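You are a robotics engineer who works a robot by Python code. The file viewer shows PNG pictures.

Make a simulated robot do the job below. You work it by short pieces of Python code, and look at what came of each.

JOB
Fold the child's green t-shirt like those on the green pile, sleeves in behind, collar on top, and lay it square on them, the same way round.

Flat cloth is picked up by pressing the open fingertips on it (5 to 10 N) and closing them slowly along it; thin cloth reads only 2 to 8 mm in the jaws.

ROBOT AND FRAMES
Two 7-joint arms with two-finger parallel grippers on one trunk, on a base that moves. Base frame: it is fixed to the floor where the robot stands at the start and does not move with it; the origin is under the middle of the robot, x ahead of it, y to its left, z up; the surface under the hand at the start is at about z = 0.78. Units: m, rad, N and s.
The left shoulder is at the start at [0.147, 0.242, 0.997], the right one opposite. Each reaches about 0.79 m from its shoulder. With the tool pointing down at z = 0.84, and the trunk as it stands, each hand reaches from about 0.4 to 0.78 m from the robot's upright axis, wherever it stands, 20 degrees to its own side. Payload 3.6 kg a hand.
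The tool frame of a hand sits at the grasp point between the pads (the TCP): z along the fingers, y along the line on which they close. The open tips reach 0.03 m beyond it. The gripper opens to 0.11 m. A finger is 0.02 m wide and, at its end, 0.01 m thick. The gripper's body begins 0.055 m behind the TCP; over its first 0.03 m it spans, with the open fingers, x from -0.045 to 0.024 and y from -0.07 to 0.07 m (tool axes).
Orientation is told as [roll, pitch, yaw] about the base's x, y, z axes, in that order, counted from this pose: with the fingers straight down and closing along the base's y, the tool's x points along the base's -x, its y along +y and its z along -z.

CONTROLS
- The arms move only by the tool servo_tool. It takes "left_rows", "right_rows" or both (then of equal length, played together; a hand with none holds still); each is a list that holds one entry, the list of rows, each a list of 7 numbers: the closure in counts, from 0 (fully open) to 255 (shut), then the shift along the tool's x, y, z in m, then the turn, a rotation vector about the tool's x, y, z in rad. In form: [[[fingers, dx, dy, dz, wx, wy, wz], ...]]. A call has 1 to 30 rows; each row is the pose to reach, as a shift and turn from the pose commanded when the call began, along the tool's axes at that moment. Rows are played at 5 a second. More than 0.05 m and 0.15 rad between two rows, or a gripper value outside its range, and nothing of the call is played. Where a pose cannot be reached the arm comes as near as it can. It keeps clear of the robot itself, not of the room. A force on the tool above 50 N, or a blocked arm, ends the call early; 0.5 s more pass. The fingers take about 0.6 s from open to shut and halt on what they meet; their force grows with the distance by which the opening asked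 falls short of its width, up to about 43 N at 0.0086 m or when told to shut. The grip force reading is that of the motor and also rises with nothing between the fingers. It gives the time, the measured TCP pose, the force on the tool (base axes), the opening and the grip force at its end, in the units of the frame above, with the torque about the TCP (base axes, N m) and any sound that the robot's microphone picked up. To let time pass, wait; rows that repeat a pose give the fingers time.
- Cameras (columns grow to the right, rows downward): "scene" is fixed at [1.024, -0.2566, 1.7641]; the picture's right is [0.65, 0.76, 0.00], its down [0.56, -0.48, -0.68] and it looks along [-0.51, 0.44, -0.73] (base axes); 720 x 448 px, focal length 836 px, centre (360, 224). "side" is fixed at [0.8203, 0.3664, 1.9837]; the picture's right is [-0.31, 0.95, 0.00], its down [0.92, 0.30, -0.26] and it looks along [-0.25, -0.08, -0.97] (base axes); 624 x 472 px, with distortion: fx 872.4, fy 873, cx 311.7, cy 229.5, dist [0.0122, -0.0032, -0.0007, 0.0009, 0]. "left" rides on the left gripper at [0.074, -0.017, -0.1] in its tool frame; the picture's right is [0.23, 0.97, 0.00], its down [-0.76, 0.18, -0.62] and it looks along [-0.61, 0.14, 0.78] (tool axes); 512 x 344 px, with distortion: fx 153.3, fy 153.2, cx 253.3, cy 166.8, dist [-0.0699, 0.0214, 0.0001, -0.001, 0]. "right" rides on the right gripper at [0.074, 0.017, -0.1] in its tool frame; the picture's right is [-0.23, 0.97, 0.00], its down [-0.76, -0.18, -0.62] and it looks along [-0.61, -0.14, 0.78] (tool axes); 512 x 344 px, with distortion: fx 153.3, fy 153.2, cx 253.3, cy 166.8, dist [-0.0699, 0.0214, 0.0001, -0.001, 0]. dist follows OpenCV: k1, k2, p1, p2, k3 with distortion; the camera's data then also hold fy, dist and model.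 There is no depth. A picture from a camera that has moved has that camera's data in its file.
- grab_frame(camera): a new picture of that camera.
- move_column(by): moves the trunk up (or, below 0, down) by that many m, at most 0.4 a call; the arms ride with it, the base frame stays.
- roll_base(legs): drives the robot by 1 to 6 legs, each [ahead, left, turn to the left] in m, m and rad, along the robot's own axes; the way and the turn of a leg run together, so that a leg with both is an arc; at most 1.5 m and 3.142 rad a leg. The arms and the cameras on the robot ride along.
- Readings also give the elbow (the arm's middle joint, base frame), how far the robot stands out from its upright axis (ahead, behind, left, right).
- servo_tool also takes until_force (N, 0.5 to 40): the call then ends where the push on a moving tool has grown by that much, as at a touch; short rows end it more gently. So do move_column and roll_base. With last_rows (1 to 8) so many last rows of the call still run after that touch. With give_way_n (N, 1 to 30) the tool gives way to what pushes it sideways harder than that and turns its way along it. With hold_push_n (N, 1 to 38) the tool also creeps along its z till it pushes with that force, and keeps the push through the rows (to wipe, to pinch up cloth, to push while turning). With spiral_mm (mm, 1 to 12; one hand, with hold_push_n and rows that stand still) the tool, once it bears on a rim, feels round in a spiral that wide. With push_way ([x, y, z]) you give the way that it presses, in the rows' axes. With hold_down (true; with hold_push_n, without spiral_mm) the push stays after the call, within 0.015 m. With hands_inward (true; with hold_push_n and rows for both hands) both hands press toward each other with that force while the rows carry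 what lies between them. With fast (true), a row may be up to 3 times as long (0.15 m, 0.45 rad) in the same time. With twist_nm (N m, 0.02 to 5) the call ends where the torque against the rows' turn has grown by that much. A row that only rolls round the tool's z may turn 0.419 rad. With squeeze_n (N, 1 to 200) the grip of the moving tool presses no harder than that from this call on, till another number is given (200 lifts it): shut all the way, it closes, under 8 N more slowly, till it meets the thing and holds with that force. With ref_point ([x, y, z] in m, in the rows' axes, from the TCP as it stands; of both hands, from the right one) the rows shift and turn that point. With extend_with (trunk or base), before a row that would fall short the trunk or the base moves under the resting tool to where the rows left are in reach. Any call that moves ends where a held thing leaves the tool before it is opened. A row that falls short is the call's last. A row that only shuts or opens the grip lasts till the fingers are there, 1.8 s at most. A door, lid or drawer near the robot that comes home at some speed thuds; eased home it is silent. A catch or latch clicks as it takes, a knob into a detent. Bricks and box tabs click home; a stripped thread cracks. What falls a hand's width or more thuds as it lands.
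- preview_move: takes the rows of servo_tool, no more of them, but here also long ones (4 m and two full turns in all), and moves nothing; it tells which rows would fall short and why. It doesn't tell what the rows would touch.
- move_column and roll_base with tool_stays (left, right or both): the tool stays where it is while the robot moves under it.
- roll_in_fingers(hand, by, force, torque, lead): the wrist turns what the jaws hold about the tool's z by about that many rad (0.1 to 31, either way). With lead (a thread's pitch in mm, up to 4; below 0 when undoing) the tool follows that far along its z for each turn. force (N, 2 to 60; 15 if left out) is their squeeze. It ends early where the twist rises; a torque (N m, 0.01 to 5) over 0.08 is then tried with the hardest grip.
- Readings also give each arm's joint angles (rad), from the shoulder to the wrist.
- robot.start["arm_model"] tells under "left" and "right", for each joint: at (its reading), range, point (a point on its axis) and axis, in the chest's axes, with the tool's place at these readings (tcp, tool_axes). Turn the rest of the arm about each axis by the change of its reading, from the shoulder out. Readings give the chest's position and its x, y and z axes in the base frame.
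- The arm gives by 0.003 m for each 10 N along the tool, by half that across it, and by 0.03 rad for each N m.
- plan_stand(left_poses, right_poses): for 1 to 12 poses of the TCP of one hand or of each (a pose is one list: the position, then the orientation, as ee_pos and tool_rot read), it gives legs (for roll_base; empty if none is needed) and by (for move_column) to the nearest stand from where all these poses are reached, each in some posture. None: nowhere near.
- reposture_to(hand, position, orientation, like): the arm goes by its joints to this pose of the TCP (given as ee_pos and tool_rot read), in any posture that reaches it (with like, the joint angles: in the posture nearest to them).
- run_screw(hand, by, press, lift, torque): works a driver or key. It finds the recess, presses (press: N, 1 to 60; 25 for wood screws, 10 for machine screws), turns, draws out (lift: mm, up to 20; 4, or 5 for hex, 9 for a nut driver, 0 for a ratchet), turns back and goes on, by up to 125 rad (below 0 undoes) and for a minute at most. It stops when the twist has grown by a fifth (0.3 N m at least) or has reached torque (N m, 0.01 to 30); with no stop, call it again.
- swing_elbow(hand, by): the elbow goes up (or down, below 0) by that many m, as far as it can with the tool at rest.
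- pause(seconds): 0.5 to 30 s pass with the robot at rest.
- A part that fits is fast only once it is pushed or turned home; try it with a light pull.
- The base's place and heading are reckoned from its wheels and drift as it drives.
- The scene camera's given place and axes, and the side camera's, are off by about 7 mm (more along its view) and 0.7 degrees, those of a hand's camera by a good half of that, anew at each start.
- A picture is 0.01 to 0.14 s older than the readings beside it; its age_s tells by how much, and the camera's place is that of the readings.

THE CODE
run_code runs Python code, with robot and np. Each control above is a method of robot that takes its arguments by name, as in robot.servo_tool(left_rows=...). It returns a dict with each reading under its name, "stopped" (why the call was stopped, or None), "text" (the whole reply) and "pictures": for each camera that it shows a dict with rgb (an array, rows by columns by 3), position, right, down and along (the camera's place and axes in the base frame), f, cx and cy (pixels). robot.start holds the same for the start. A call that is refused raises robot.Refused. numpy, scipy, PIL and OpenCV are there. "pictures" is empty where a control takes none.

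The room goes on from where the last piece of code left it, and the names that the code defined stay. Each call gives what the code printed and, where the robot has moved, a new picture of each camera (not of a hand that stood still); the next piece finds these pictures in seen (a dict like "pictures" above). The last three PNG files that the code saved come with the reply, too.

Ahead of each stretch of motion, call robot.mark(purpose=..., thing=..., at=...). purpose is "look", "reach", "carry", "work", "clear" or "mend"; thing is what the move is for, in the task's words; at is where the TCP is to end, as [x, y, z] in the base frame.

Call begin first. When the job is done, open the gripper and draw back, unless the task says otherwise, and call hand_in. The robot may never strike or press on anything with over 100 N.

Request:
begin()

```text
The code runs in /workdir/runs/start0.
time: 0.0
left_ee_pos: [0.3718, 0.4324, 1.0187]
left_tool_rot: [0.009, 0.0, -0.005]
left_wrist_force: [0.0, 0.0, 0.0]
left_torque: [0.0, 0.0, 0.0]
left_width: 0.11
left_grasp_force: 0.2
left_joint angles: [2.236, -0.314, 1.096, 2.049, 0.093, 2.438, 0.298]
left_elbow: [0.434, 0.1702, 1.1]
right_ee_pos: [0.4133, -0.0108, 1.0395]
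right_tool_rot: [0.0, 0.005, 0.003]
right_wrist_force: [0.0, 0.0, 0.0]
right_torque: [0.0, 0.0, 0.0]
right_width: 0.11
right_grasp_force: 0.0
right_joint angles: [2.576, 0.265, -1.485, 1.782, -1.597, 2.058, -2.258]
right_elbow: [0.392, -0.296, 1.1841]
trunk travel left (down, up): [-0.117, 0.646]
robot x, y, heading: [0.0016, 0.0003, 0.002]
stands out: [0.51, 0.32, 0.5, 0.35]
chest position: [0.1287, -0.0, 1.0035]
chest axes: [[0.9344, 0.0, -0.3561], [0.0, 1.0, -0.0001], [0.3561, 0.0001, 0.9344]]
at 0 s; pictures: scene, right, left, side
```

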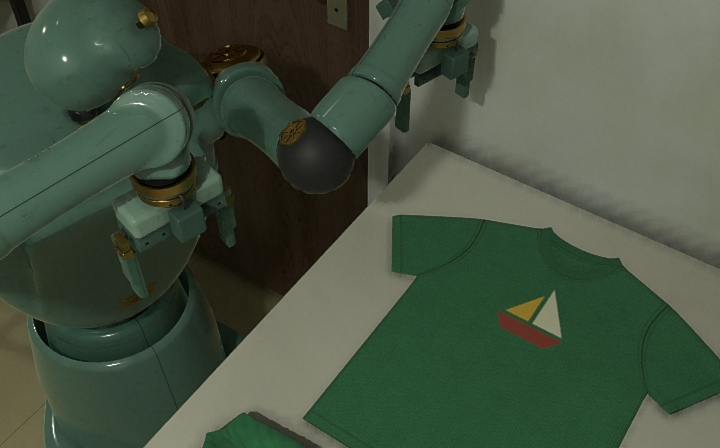

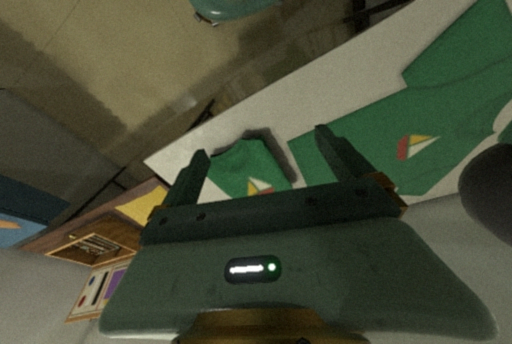

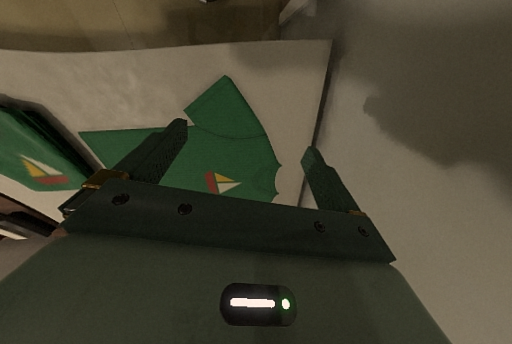

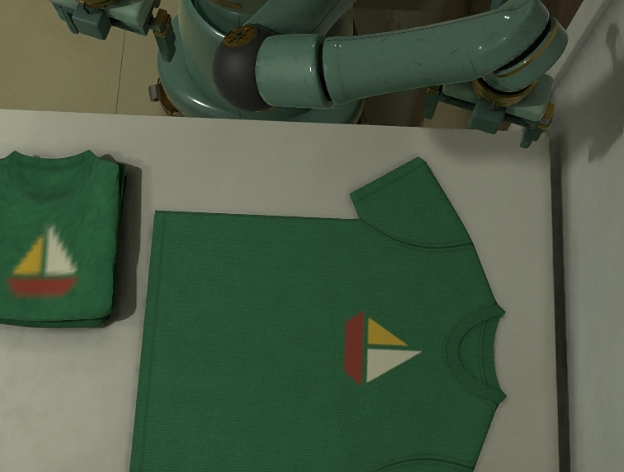

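```python
import cv2, json
from PIL import Image
S=robot.start
print(S.keys())
for k,p in S['pictures'].items():
    print(k,{a:(b if a!='rgb' else b.shape) for a,b in p.items()})
print(S['arm_model'])
def save(name,rgb,s=2,crop=None,gain=1.0):
    im=rgb
    if crop: im=im[crop[1]:crop[3],crop[0]:crop[2]]
    im=cv2.resize(im,None,fx=s,fy=s,interpolation=cv2.INTER_CUBIC)
    im=np.clip(im.astype(float)*gain,0,255).astype(np.uint8)
    Image.fromarray(im).save(name)
save('a.png',S['pictures']['side']['rgb'],2,gain=1.5)
save('b.png',S['pictures']['scene']['rgb'],2,gain=1.5)
save('c.png',S['pictures']['right']['rgb'],3,gain=1.5)
```

```text
dict_keys(['stopped', 'text', 'time', 'left_ee_pos', 'left_tool_rot', 'left_wrist_force', 'left_torque', 'left_width', 'left_grasp_force', 'left_joint angles', 'left_elbow', 'right_ee_pos', 'right_tool_rot', 'right_wrist_force', 'right_torque', 'right_width', 'right_grasp_force', 'right_joint angles', 'right_elbow', 'trunk travel left (down, up)', 'robot x, y, heading', 'stands out', 'chest position', 'chest axes', 'pictures', 'arm_model'])
scene {'position': array([ 1.024 , -0.2566,  1.7641]), 'right': array([0.6537, 0.7567, 0.    ]), 'down': array([ 0.5558, -0.4802, -0.6786]), 'along': array([-0.5135,  0.4436, -0.7345]), 'f': 836.0, 'cx': 360.0, 'cy': 224.0, 'age_s': 0.105, 'rgb': (448, 720, 3)}
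right {'position': array([0.3397, 0.0064, 1.1406]), 'right': array([ 0.2229,  0.9749, -0.0024]), 'down': array([ 0.7661, -0.1736,  0.6189]), 'along': array([ 0.6029, -0.1398, -0.7854]), 'f': 153.3, 'cx': 253.3, 'cy': 166.8, 'fy': 153.2, 'dist': array([-0.0699,  0.0214,  0.0001, -0.001 ,  0.    ]), 'model': 'radial', 'age_s': 0.122, 'rgb': (344, 512, 3)}
left {'position': array([0.2988, 0.4145, 1.1192]), 'right': array([-0.2237,  0.9746,  0.0091]), 'down': array([0.7627, 0.1692, 0.6241]), 'along': array([ 0.6068,  0.1466, -0.7812]), 'f': 153.3, 'cx': 253.3, 'cy': 166.8, 'fy': 153.2, 'dist': array([-0.0699,  0.0214,  0.0001, -0.001 ,  0.    ]), 'model': 'radial', 'age_s': 0.116, 'rgb': (344, 512, 3)}
side {'position': array([0.8203, 0.3664, 1.9837]), 'right': array([-0.314 ,  0.9494,  0.    ]), 'down': array([ 0.9168,  0.3032, -0.26  ]), 'along': array([-0.2468, -0.0816, -0.9656]), 'f': 872.4, 'cx': 311.7, 'cy': 229.5, 'fy': 873.0, 'dist': array([ 0.0122, -0.0032, -0.0007,  0.0009,  0.    ]), 'model': 'radial', 'age_s': 0.11, 'rgb': (472, 624, 3)}
{'left': {'at': [2.23489, -0.31416, 1.09554, 2.04919, 0.09215, 2.4391, 0.2988], 'range': [[-1.15192, 2.96706], [-0.40143, 2.56563], [-2.56563, 2.56563], [0.03491, 2.51327], [-2.86234, 2.86234], [-2.86234, 2.86234], [-3.00197, 3.00197]], 'point': [[0.0192, 0.1736, 0.0001], [0.0192, 0.2416, 0.0001], [0.0893, 0.2127, 0.055], [0.2508, 0.1699, 0.1986], [0.2321, 0.2555, 0.2393], [0.1532, 0.4304, 0.2785], [0.1728, 0.431, 0.2271]], 'axis': [[0.0, -1.0, -0.0001], [-0.617, -0.0001, 0.787], [-0.7485, 0.309, -0.5868], [-0.6598, -0.4352, 0.6126], [0.4032, -0.893, -0.2], [-0.4177, -0.831, 0.3673], [-0.3568, -0.0097, 0.9341]], 'slides': [False, False, False, False, False, False, False], 'tcp': [0.221, 0.4323, 0.101], 'tool_axes': [[-0.9342, 0.0052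, -0.3568], [0.0014, 0.9999, 0.0109], [0.3568, 0.0097, -0.9341]]}, 'right': {'at': [2.57646, 0.26599, -1.48458, 1.7825, -1.59628, 2.05687, -2.25793], 'range': [[-1.15192, 2.96706], [-0.40143, 2.56563], [-2.56563, 2.56563], [0.03491, 2.51327], [-2.86234, 2.86234], [-2.86234, 2.86234], [-3.00197, 3.00197]], 'point': [[0.0192, -0.1738, 0.0001], [0.0192, -0.2418, 0.0001], [0.0675, -0.2664, 0.0764], [0.1822, -0.2958, 0.2622], [0.1934, -0.2057, 0.2954], [0.185, -0.0108, 0.313], [0.2044, -0.0109, 0.2616]], 'axis': [[0.0, -1.0, -0.0001], [0.8449, 0.0001, -0.5349], [0.5161, -0.263, 0.8152], [-0.8539, -0.0832, 0.5138], [-0.0427, 0.995, 0.0902], [-0.4516, 0.5472, -0.7047], [0.3522, -0.0007, -0.9359]], 'slides': [False, False, False, False, False, False, False], 'tcp': [0.2519, -0.011, 0.1352], 'tool_axes': [[-0.9359, -0.0027, -0.3522], [-0.0023, 1.0, -0.0016], [0.3522, -0.0007, -0.9359]]}}
at 0 s; pictures: a.png, b.png, c.png
```

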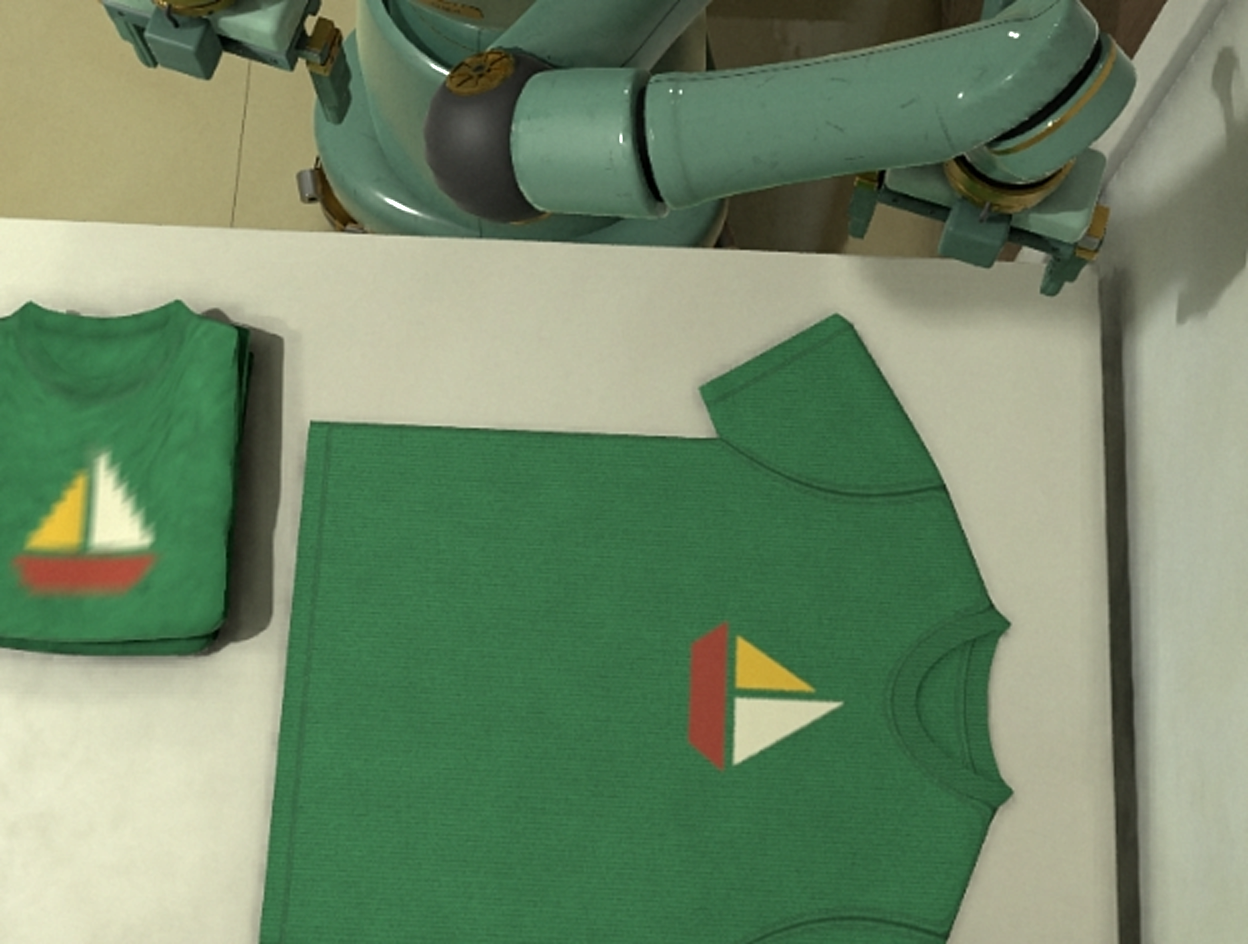

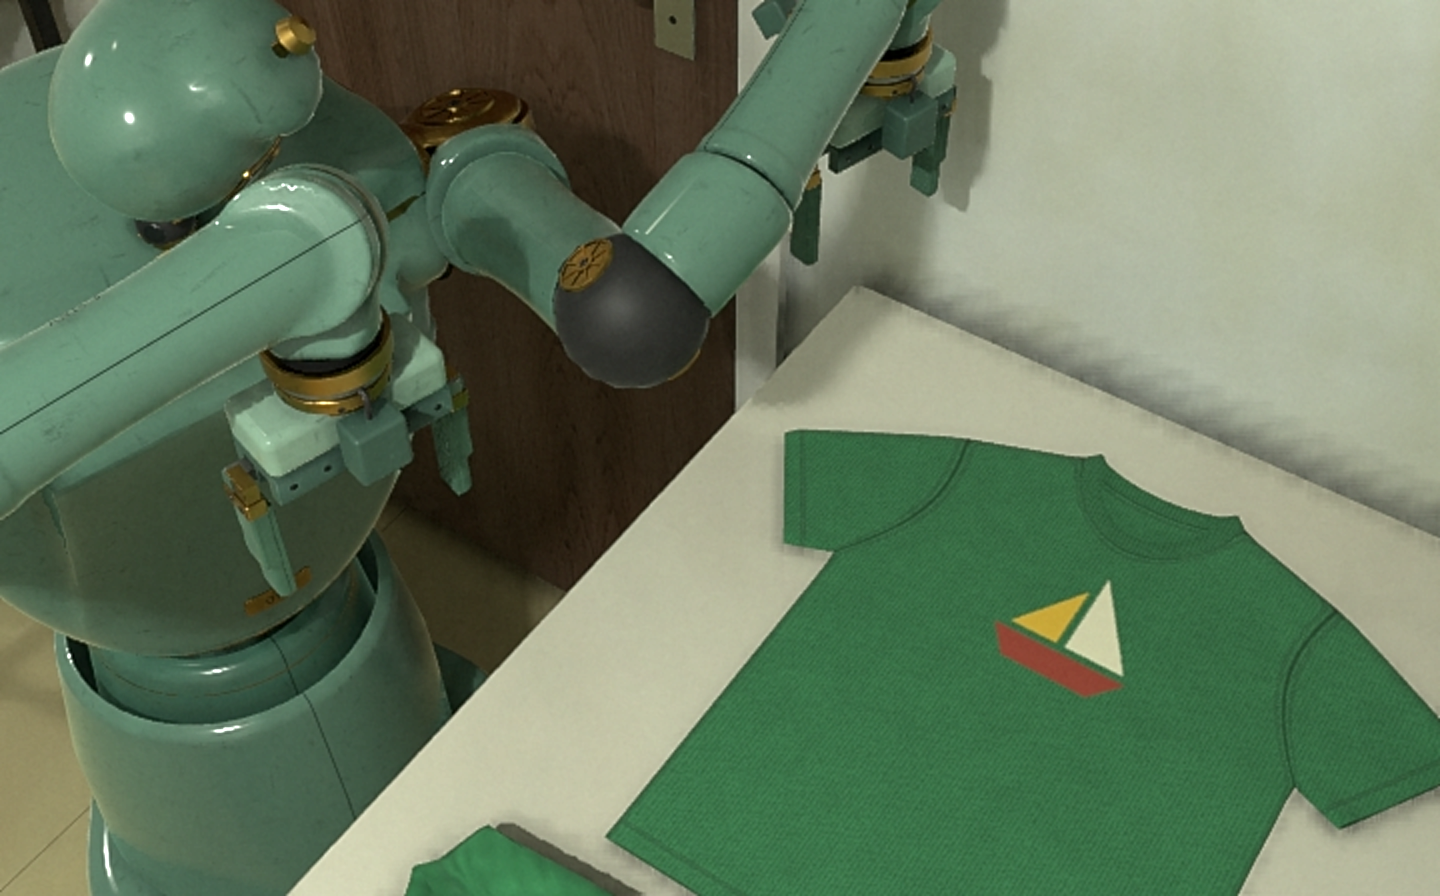

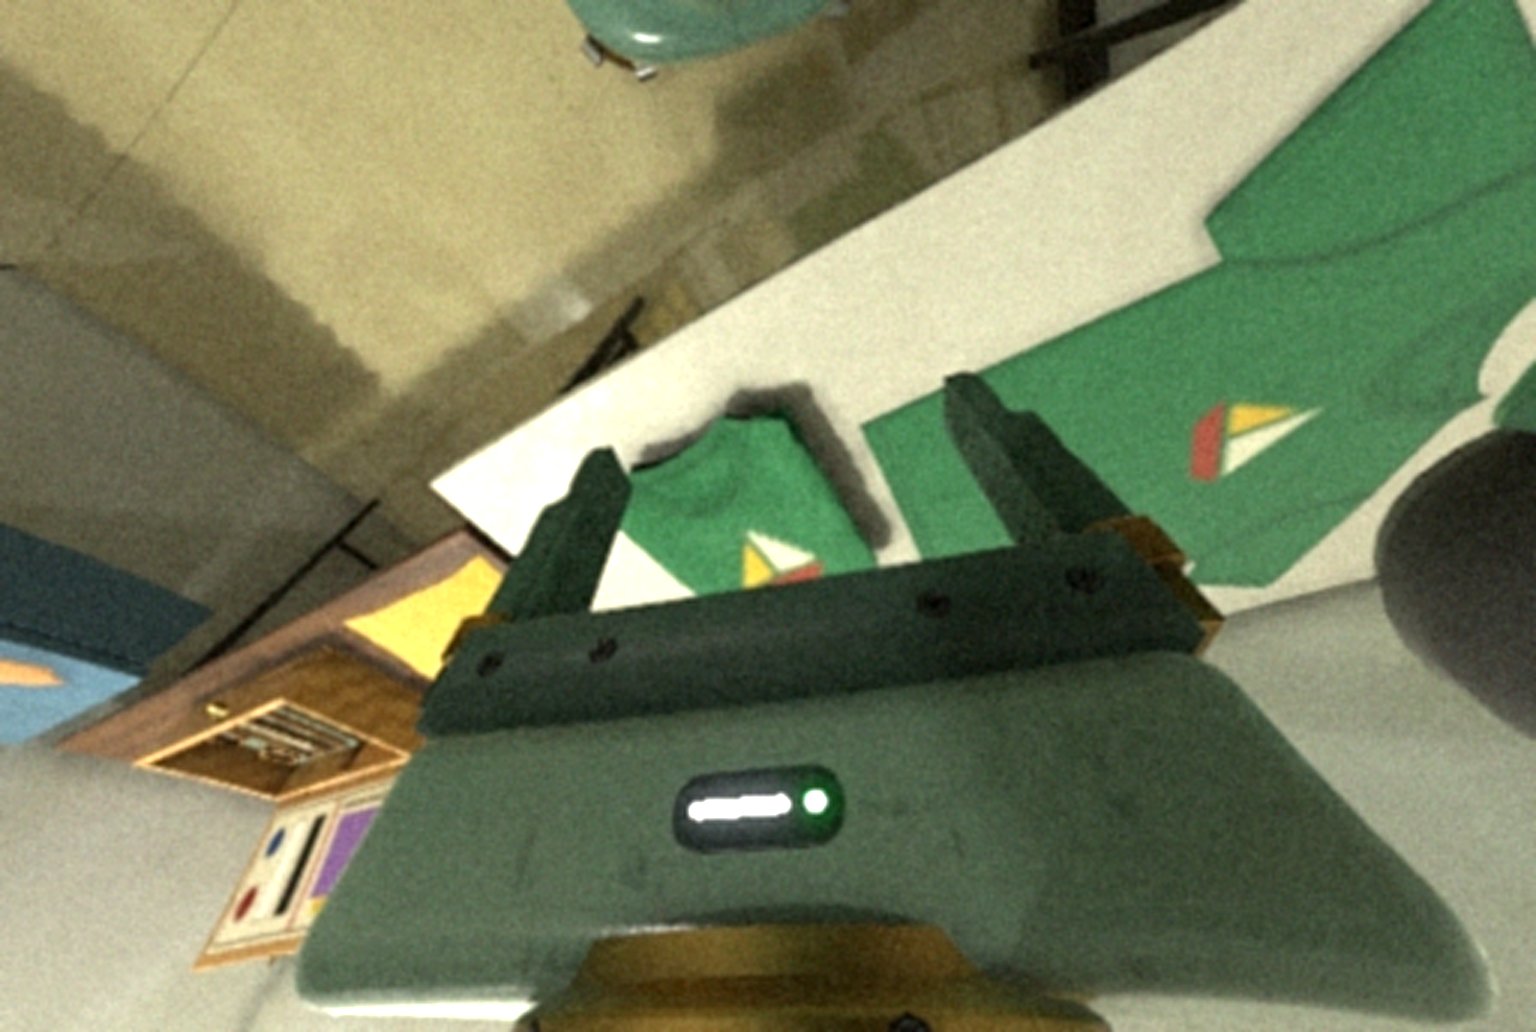

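```python
def proj(p,P):
    P=np.asarray(P,float); d=P-p['position']
    z=d@p['along']; x=(d@p['right'])/z; y=(d@p['down'])/z
    if 'dist' in p:
        k1,k2,p1,p2,k3=p['dist']; r2=x*x+y*y
        rad=1+k1*r2+k2*r2**2+k3*r2**3
        x,y=x*rad+2*p1*x*y+p2*(r2+2*x*x), y*rad+p1*(r2+2*y*y)+2*p2*x*y
    u=p['f']*x+p['cx']; v=p.get('fy',p['f'])*y+p['cy']
    u=np.where(z>0.01,u,-1e4)
    return np.stack([u,v],-1)
def ray(p,u,v):
    K=np.array([[p['f'],0,p['cx']],[0,p.get('fy',p['f']),p['cy']],[0,0,1]])
    dist=np.array(p.get('dist',np.zeros(5)),float)
    xy=cv2.undistortPointsIter(np.array([[[u,v]]],float),K,dist,None,None,(3,100,1e-9))[0,0]
    d=xy[0]*p['right']+xy[1]*p['down']+p['along']
    return d/np.linalg.norm(d)
def bp(p,u,v,z=0.78):
    d=ray(p,u,v); t=(z-p['position'][2])/d[2]
    return p['position']+t*d
def tri(obs):
    A=np.zeros((3,3));b=np.zeros(3)
    for p,u,v in obs:
        d=ray(p,u,v);M=np.eye(3)-np.outer(d,d);A+=M;b+=M@p['position']
    X=np.linalg.solve(A,b)
    return X,[np.linalg.norm(np.cross(X-p['position'],ray(p,u,v))) for p,u,v in obs]
def top(p,z=0.78,xr=(0.15,1.15),yr=(-0.6,0.75),res=0.001,gain=1.5):
    xs=np.arange(xr[1],xr[0],-res); ys=np.arange(yr[1],yr[0],-res)
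    X,Y=np.meshgrid(xs,ys,indexing='ij')
    uv=proj(p,np.stack([X,Y,np.full_like(X,z)],-1)).astype(np.float32)
    im=cv2.remap(p['rgb'],uv[...,0],uv[...,1],cv2.INTER_CUBIC)
    im=np.clip(im*gain,0,255).astype(np.uint8).copy()
    for x in np.arange(np.ceil(xr[0]*10)/10,xr[1],0.1):
        r=int((xr[1]-x)/res); cv2.line(im,(0,r),(im.shape[1],r),(255,255,0),1); cv2.putText(im,'%.1f'%x,(2,r-2),0,0.5,(255,0,0),1)
    for y in np.arange(np.ceil(yr[0]*10)/10,yr[1],0.1):
        c=int((yr[1]-y)/res); cv2.line(im,(c,0),(c,im.shape[0]),(255,255,0),1); cv2.putText(im,'%.1f'%y,(c+2,14),0,0.5,(255,0,0),1)
    return im
P0=S['pictures']
Image.fromarray(top(P0['side'])).save('a.png')
Image.fromarray(top(P0['scene'])).save('b.png')
Image.fromarray(top(P0['right'])).save('c.png')
sd,sc=P0['side'],P0['scene']
pairs={'hemN':((311/2,421/2),(607/2,836/2)),'pitN':((718/2,438/2),(833/2,551/2)),'slvNlow':((699/2,388/2),(785/2,544/2)),'collarN':((1011/2,624/2),(1102/2,455/2)),'collarF':((1013/2,793/2),(1239/2,517/2)),'sailtip':((843/2,704/2),(1109/2,580/2)),'hullN':((727/2,622/2),(996/2,622/2)),'hullF':((723/2,770/2),(1123/2,686/2)),'tabcorner':((1098/2,264/2),(858/2,286/2)),'pile_collarL':((179/2,300/2),(414/2,866/2)),'pile_shL':((238/2,327/2),(490/2,827/2))}
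for k,(a,b) in pairs.items():
    X,e=tri([(sd,*a),(sc,*b)]); print(k,X.round(4),np.round(e,4),bp(sd,*a).round(3),bp(sc,*b).round(3))
```

```text
hemN [0.5603 0.0476 0.7988] [0.0002 0.0002] [0.556 0.043 0.78 ] [0.551 0.053 0.78 ]
pitN [0.4805 0.3246 0.7942] [0.0001 0.0001] [0.477 0.324 0.78 ] [0.472 0.333 0.78 ]
slvNlow [0.4511 0.3012 0.795 ] [0.0013 0.0013] [0.445 0.3   0.78 ] [0.444 0.31  0.78 ]
collarN [0.5435 0.5573 0.7872] [0.0011 0.0011] [0.541 0.558 0.78 ] [0.541 0.564 0.78 ]
collarF [0.654  0.5886 0.7854] [0.0008 0.0008] [0.652 0.589 0.78 ] [0.653 0.593 0.78 ]
sailtip [0.6322 0.4619 0.7909] [0.0004 0.0004] [0.631 0.463 0.78 ] [0.627 0.47  0.78 ]
hullN [0.6036 0.3701 0.791 ] [0.0001 0.0001] [0.602 0.37  0.78 ] [0.599 0.377 0.78 ]
hullF [0.7    0.3975 0.7895] [0.0006 0.0006] [0.7   0.398 0.78 ] [0.696 0.404 0.78 ]
tabcorner [0.2701 0.5495 0.788 ] [0.0041 0.0041] [0.262 0.549 0.78 ] [0.269 0.557 0.78 ]
pile_collarL [ 0.5126 -0.0647  0.8274] [0.0006 0.0006] [ 0.501 -0.082  0.78 ] [ 0.486 -0.055  0.78 ]
pile_shL [ 0.5216 -0.0152  0.8324] [0.0016 0.0016] [ 0.506 -0.033  0.78 ] [ 0.495 -0.001  0.78 ]
at 0 s; pictures: a.png, b.png, c.png
```

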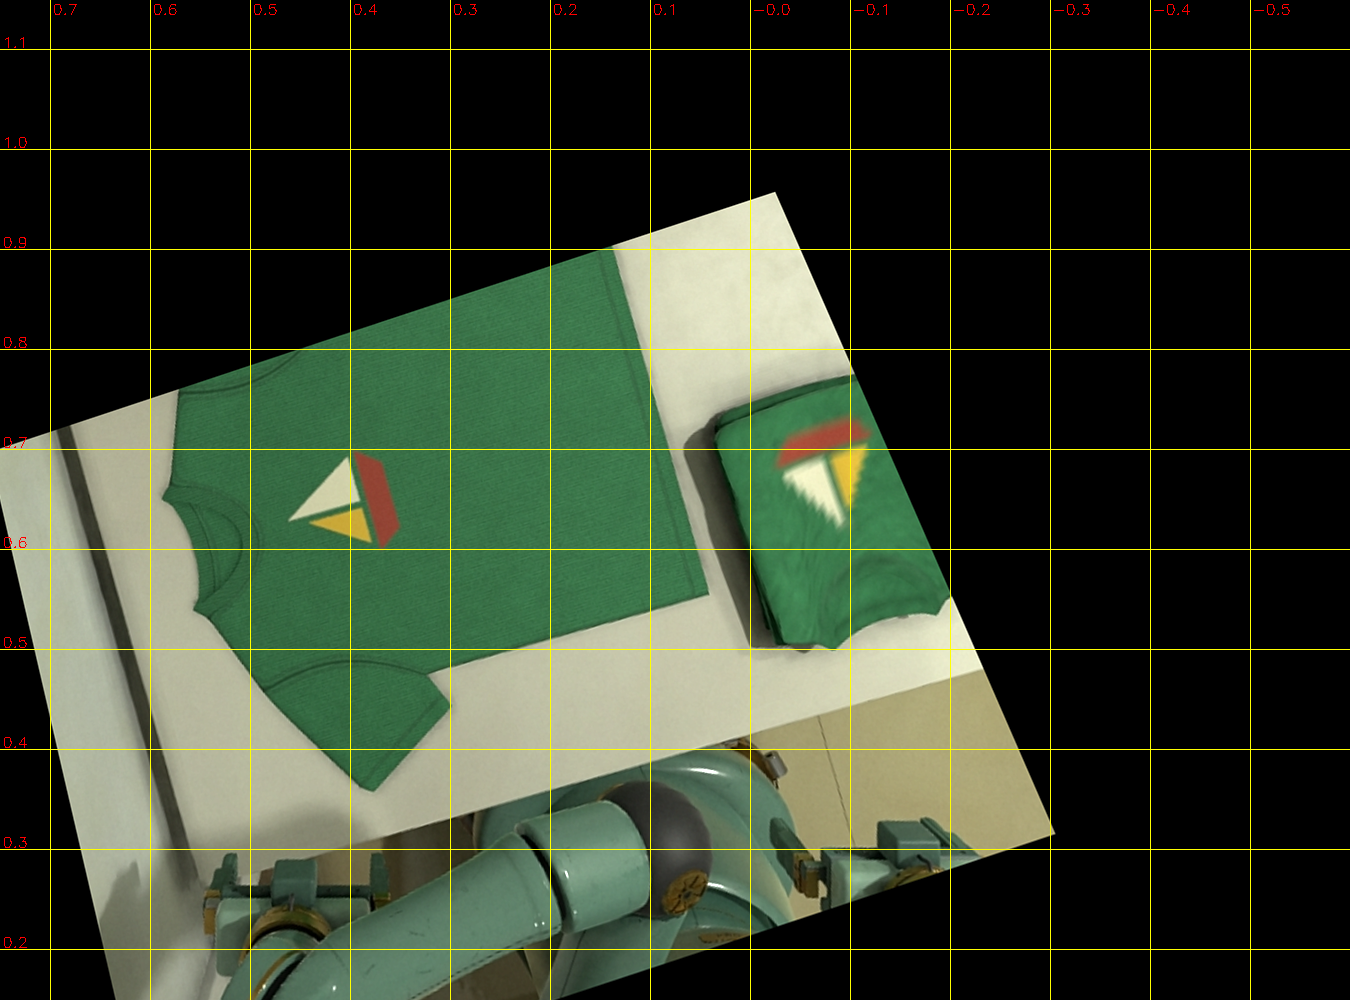

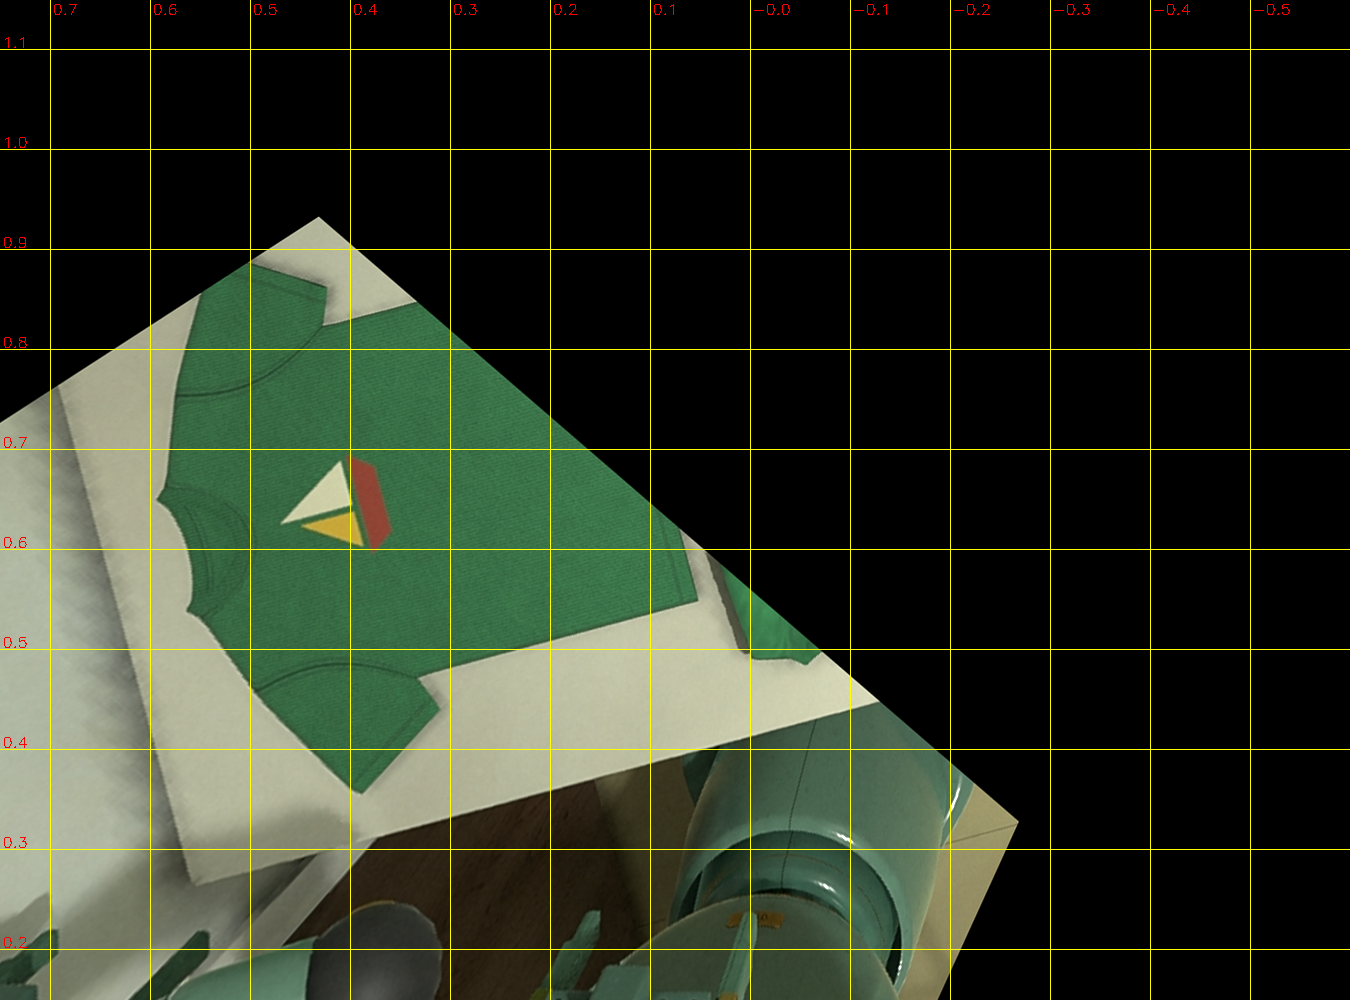

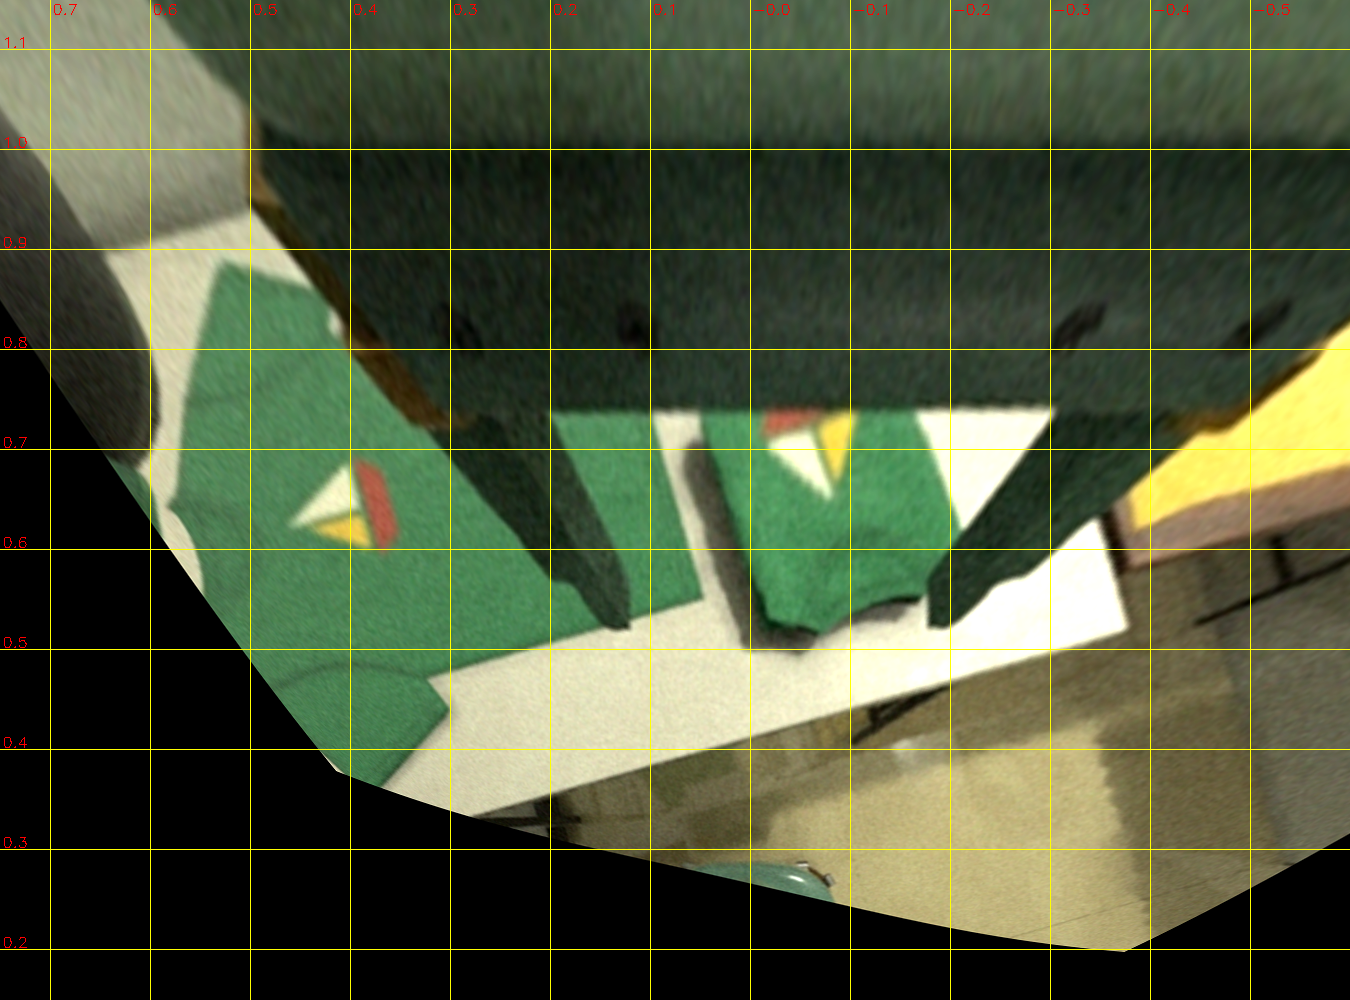

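```python
def avg_frames(cam,n=6):
    fr=[robot.grab_frame(camera=cam) for i in range(n)]
    ps=[f['pictures'][cam] for f in fr]
    p=dict(ps[-1]); p['rgb']=np.mean([q['rgb'].astype(float) for q in ps],0).round().astype(np.uint8)
    return p
A0={c:avg_frames(c) for c in ['side','scene','left','right']}
save('a.png',A0['left']['rgb'],4,crop=(0,20,360,240),gain=1.8)
save('b.png',A0['side']['rgb'],6,crop=(0,135,180,345),gain=1.6)
save('c.png',A0['right']['rgb'],4,crop=(130,0,512,230),gain=1.4)
print(robot.grab_frame(camera='side')['text'])
```

```text
taken
at 0 s; pictures: a.png, b.png, c.png
```

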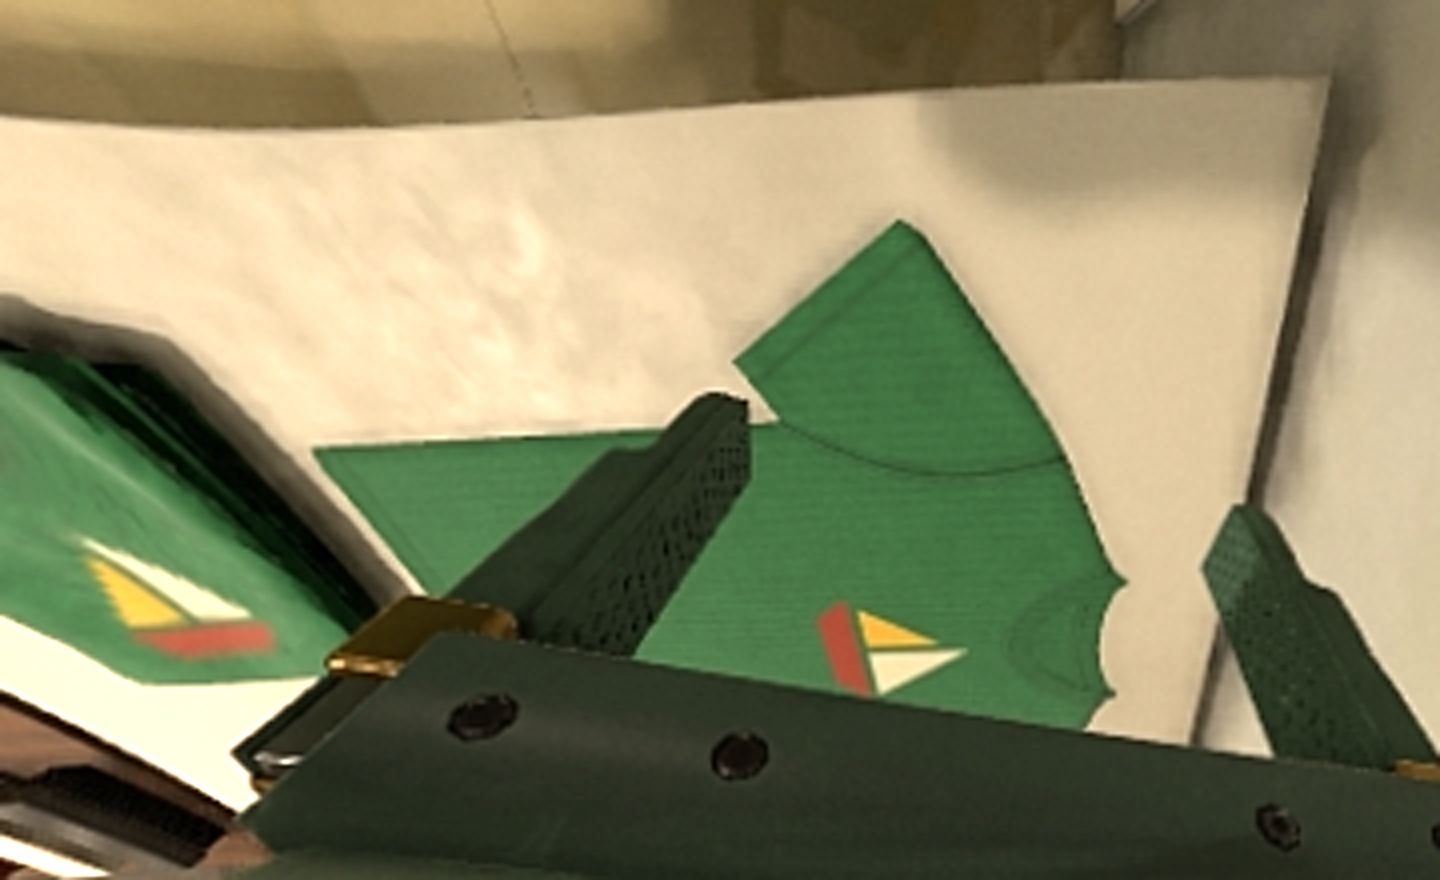

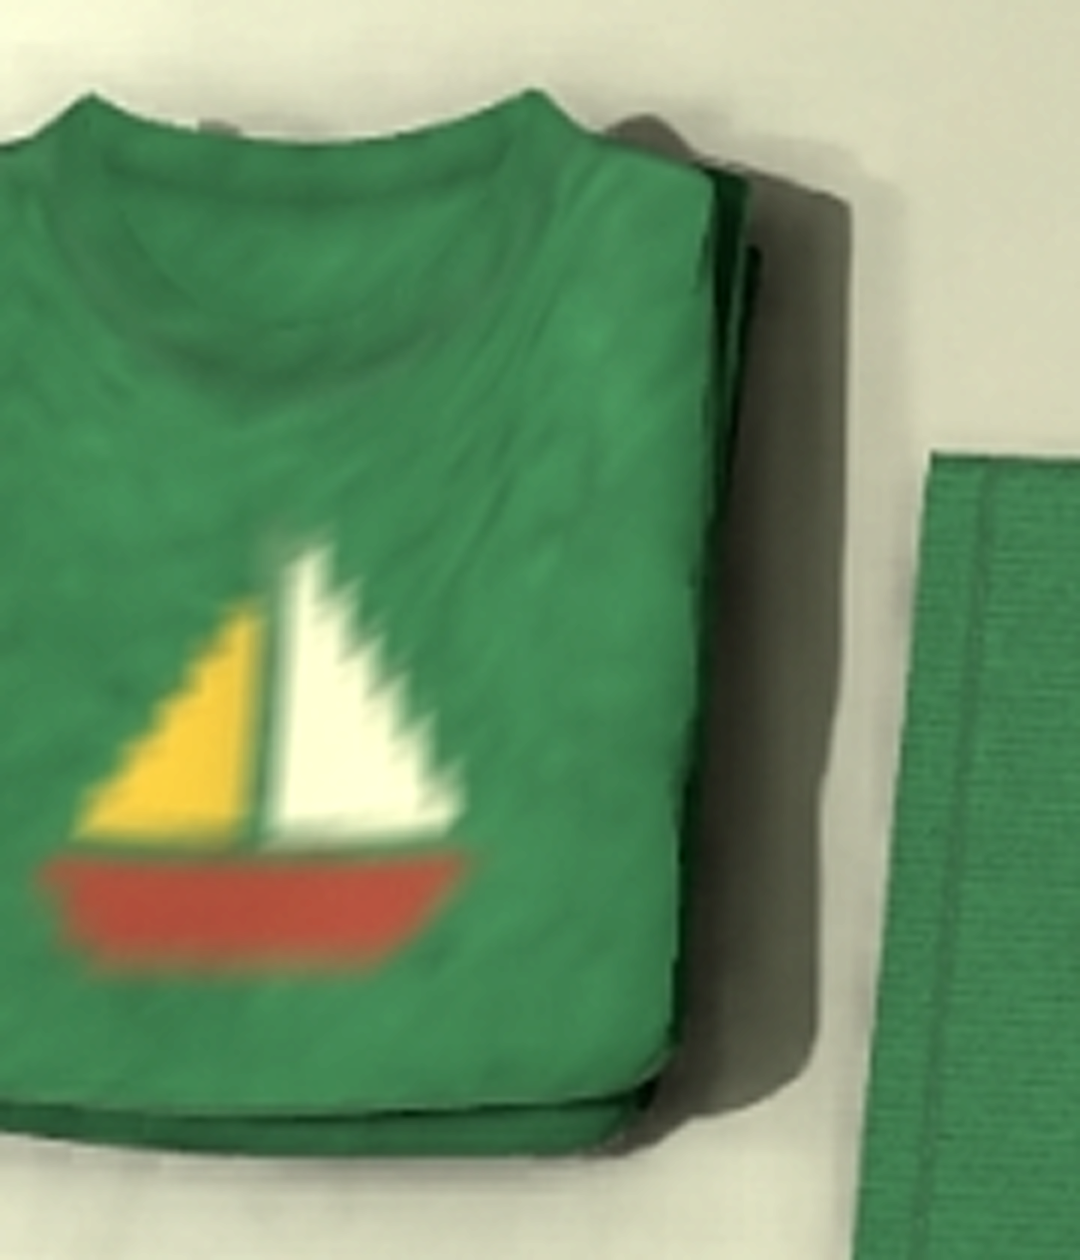

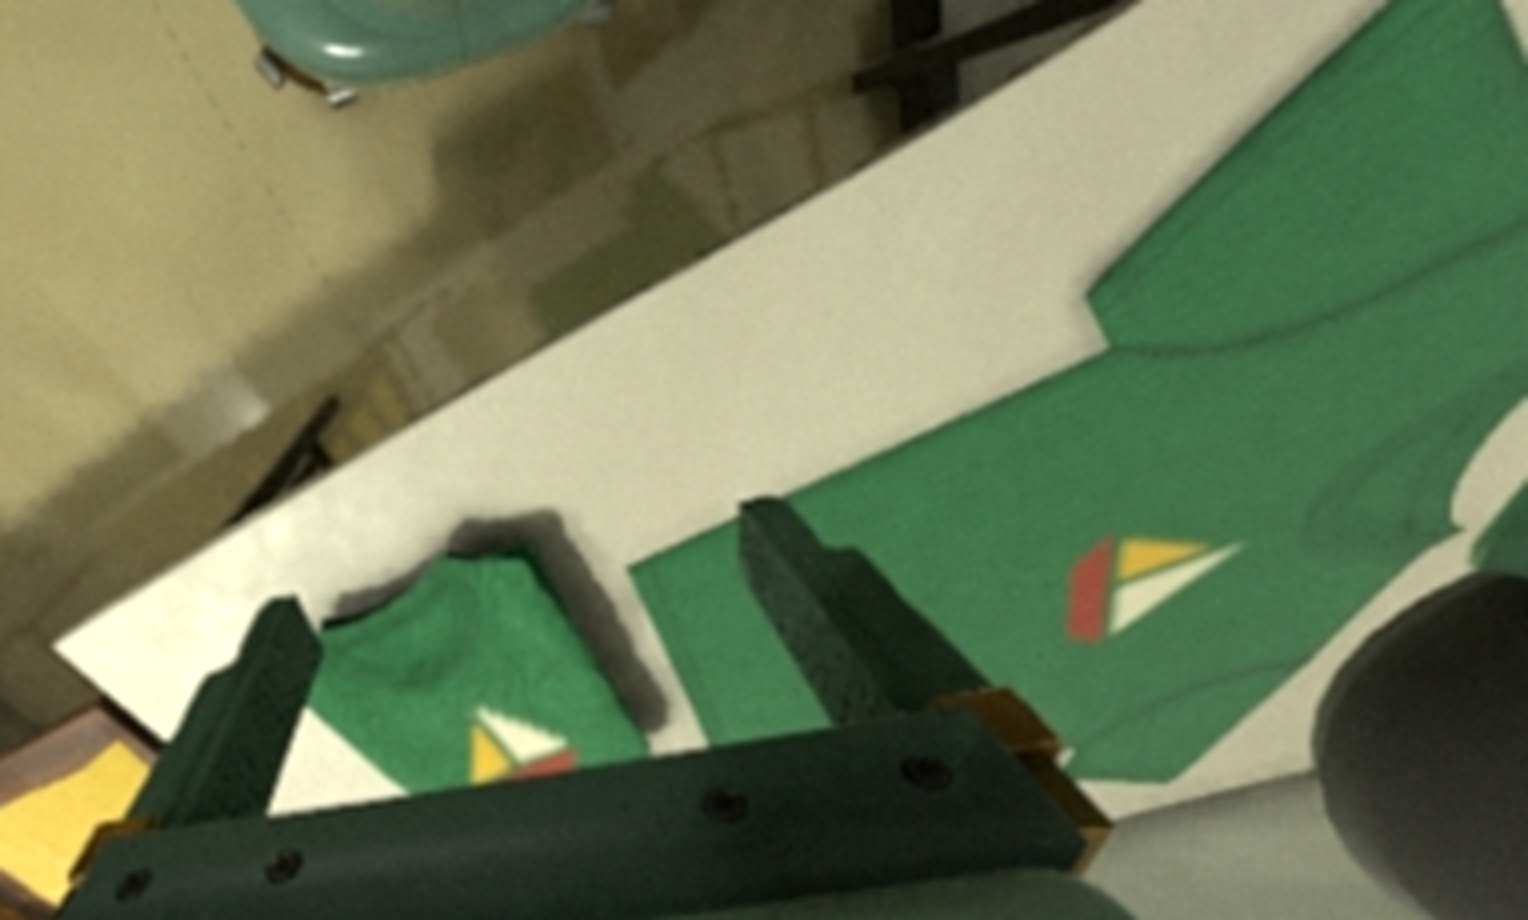

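```python
from scipy.optimize import least_squares
from scipy.spatial.transform import Rotation as Rot
def px(x,y,s,ox=0,oy=0): return ((x+0.5)/s-0.5+ox,(y+0.5)/s-0.5+oy)
SD=lambda x,y:px(x,y,2); SC=SD
LF=lambda x,y:px(x,y,4,0,20); RT=lambda x,y:px(x,y,4,130,0); SD6=lambda x,y:px(x,y,6,0,135)
obs={
'hemN':dict(side=SD6(931,453),scene=SC(607,836),left=LF(313,450),right=RT(629,568)),
'pitN':dict(side=SD(718,438),scene=SC(833,551),left=LF(778,422),right=RT(1109,348)),
'slvNlow':dict(side=SD(699,388),scene=SC(785,544),left=LF(733,361),right=RT(1086,295)),
'slvNtip':dict(side=SD(836,313),scene=SC(785,432),left=LF(900,218)),
'collarN':dict(side=SD(1011,624),scene=SC(1102,455),left=LF(1129,582)),
'collarF':dict(side=SD(1013,793),scene=SC(1239,517),left=LF(1116,693),right=RT(1466,529)),
'sailtip':dict(side=SD(843,704),scene=SC(1109,580),left=LF(968,650),right=RT(1245,543)),
'ytip':dict(side=SD(816,691),scene=SC(1089,593),left=LF(940,643),right=RT(1212,544)),
'hullN':dict(side=SD(727,622),scene=SC(996,622),left=LF(848,601),right=RT(1113,536)),
'hullF':dict(side=SD(723,770),scene=SC(1123,686),right=RT(1103,641)),
'wsail':dict(side=SD(733,766),scene=SC(1123,677),left=LF(877,694),right=RT(1110,634)),
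'seamN':dict(side=SD(945,487),scene=SC(969,439),left=LF(1068,459)),
'tabcorner':dict(scene=SC(858,286),left=LF(1330,75)),
'pitF':dict(scene=SC(1294,788),right=RT(1073,748)),
'p_collarL':dict(side=SD6(535,89),scene=SC(414,866),right=RT(447,553)),
'p_shL':dict(side=SD6(712,178),scene=SC(490,827),right=RT(522,558)),
'p_sail':dict(side=SD6(325,538),left=LF(82,538),right=RT(480,706)),
'p_hullL':dict(side=SD6(472,852),left=LF(272,624),right=RT(576,752)),
'p_hullR':dict(side=SD6(36,862),left=LF(130,632)),
}
cams=['side','scene','left','right']; names=list(obs)
def corr(p,x):
    q=dict(p); R=Rot.from_rotvec(x[3:6]).as_matrix()
    q['position']=p['position']+x[:3]
    for k in ['right','down','along']: q[k]=R@p[k]
    return q
X0=np.array([tri([(A0[c],*uv) for c,uv in obs[n].items()])[0] for n in names])
def res(x):
    r=[];cs={c:corr(A0[c],x[6*i:6*i+6]) for i,c in enumerate(cams)}
    zt=x[24];X=x[25:].reshape(-1,3)
    for j,n in enumerate(names):
        for c,uv in obs[n].items(): r+=list((proj(cs[c],X[j])-uv)/(1.0 if n.startswith('p_') or n in('pitF','tabcorner') else 0.5))
        if not n.startswith('p_'): r.append((X[j,2]-zt)/0.001)
    for i,c in enumerate(cams):
        s=(0.005,0.008) if i<2 else (0.004,0.005)
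        r+=list(x[6*i:6*i+3]/s[0])+list(x[6*i+3:6*i+6]/s[1])
    r.append((zt-0.783)/0.005)
    return np.array(r)
sol=least_squares(res,np.r_[np.zeros(24),0.783,X0.ravel()])
x=sol.x; print(np.sqrt(np.mean(sol.fun**2)),x[:24].reshape(4,6).round(4),x[24])
CC={c:x[6*i:6*i+6] for i,c in enumerate(cams)}
PT=dict(zip(names,x[25:].reshape(-1,3)))
d=PT['collarF']-PT['collarN']; print(np.degrees(np.arctan2(d[1],d[0])))
d=PT['pitN']-PT['hemN']; print(np.degrees(np.arctan2(d[1],d[0]))-90)
d=PT['pitF']-PT['pitN']; print(np.degrees(np.arctan2(d[1],d[0])))
TH=np.radians(15.8)
RT2B=Rot.from_euler('z',TH).as_matrix()
def t2b(p): return np.asarray(p,float)@RT2B.T
def b2t(p): return np.asarray(p,float)@RT2B
for n in names: print(n,PT[n].round(4),b2t(PT[n]).round(4))
def topT(p,z=0.783,ur=(0.3,1.15),vr=(-0.6,0.55),res=0.001,gain=1.5,grid=0.1):
    us=np.arange(ur[1],ur[0],-res); vs=np.arange(vr[1],vr[0],-res)
    U,V=np.meshgrid(us,vs,indexing='ij')
    uv=proj(p,t2b(np.stack([U,V,np.full_like(U,z)],-1))).astype(np.float32)
    im=cv2.remap(p['rgb'],uv[...,0],uv[...,1],cv2.INTER_CUBIC)
    im=np.clip(im*gain,0,255).astype(np.uint8).copy()
    if grid:
        ov=im.copy()
        for a in np.arange(np.ceil(ur[0]/grid)*grid,ur[1],grid):
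            r=int(round((ur[1]-a)/res)); cv2.line(ov,(0,r),(im.shape[1],r),(255,255,0),1); cv2.putText(im,'%.2f'%a,(2,r-2),0,0.45,(255,0,0),1); cv2.putText(ov,'%.2f'%a,(2,r-2),0,0.45,(255,0,0),1)
        for a in np.arange(np.ceil(vr[0]/grid)*grid,vr[1],grid):
            c=int(round((vr[1]-a)/res)); cv2.line(ov,(c,0),(c,im.shape[0]),(255,255,0),1); cv2.putText(im,'%.2f'%a,(c+2,14),0,0.45,(255,0,0),1); cv2.putText(ov,'%.2f'%a,(c+2,14),0,0.45,(255,0,0),1)
        im=cv2.addWeighted(im,0.6,ov,0.4,0)
    return im
C0={c:corr(A0[c],CC[c]) for c in cams}
zt=x[24]
a=topT(C0['side'],zt);b=topT(C0['scene'],zt)
m=(topT(C0['side'],zt,grid=0).sum(-1)>0)[...,None]
Image.fromarray(np.where(m,a,b)).save('a.png')
Image.fromarray(topT(C0['left'],zt)).save('b.png')
Image.fromarray(topT(C0['right'],zt)).save('c.png')
```

```text
0.6269035060302101 [[-0.002  -0.003  -0.0069  0.0037  0.006  -0.0013]
 [ 0.002  -0.0044  0.0035  0.0024  0.0004  0.0092]
 [ 0.0036  0.006  -0.0061 -0.0019 -0.0038  0.0071]
 [-0.0036 -0.0012  0.0064  0.0035  0.0005 -0.0044]] 0.7859143870173364
15.579282109356317
15.98093099442535
15.482705512695969
hemN [0.5495 0.0467 0.7857] [ 0.5414 -0.1047  0.7857]
pitN [0.4698 0.3251 0.786 ] [0.5405 0.1849 0.786 ]
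slvNlow [0.4394 0.3018 0.7863] [0.505  0.1707 0.7863]
slvNtip [0.3533 0.3794 0.7863] [0.4433 0.2688 0.7863]
collarN [0.5342 0.5576 0.7857] [0.6659 0.391  0.7857]
collarF [0.6451 0.5885 0.7855] [0.781  0.3906 0.7855]
sailtip [0.6229 0.4632 0.7862] [0.7254 0.2761 0.7862]
ytip [0.6204 0.443  0.7857] [0.7176 0.2574 0.7857]
hullN [0.5946 0.3712 0.7861] [0.6732 0.1952 0.7861]
hullF [0.6914 0.3986 0.7859] [0.7738 0.1953 0.7859]
wsail [0.6867 0.4038 0.786 ] [0.7707 0.2015 0.786 ]
seamN [0.4543 0.4888 0.7862] [0.5703 0.3467 0.7862]
tabcorner [0.2574 0.5495 0.7854] [0.3973 0.4586 0.7854]
pitF [0.8203 0.4222 0.7857] [0.9042 0.1829 0.7857]
p_collarL [ 0.5001 -0.0671  0.8105] [ 0.4629 -0.2007  0.8105]
p_shL [ 0.5106 -0.0172  0.8173] [ 0.4866 -0.1556  0.8173]
p_sail [ 0.6193 -0.0699  0.8176] [ 0.5768 -0.2359  0.8176]
p_hullL [ 0.6775 -0.0094  0.8177] [ 0.6494 -0.1935  0.8177]
p_hullR [ 0.7093 -0.1034  0.8149] [ 0.6544 -0.2926  0.8149]
at 0 s; pictures: a.png, b.png, c.png
```

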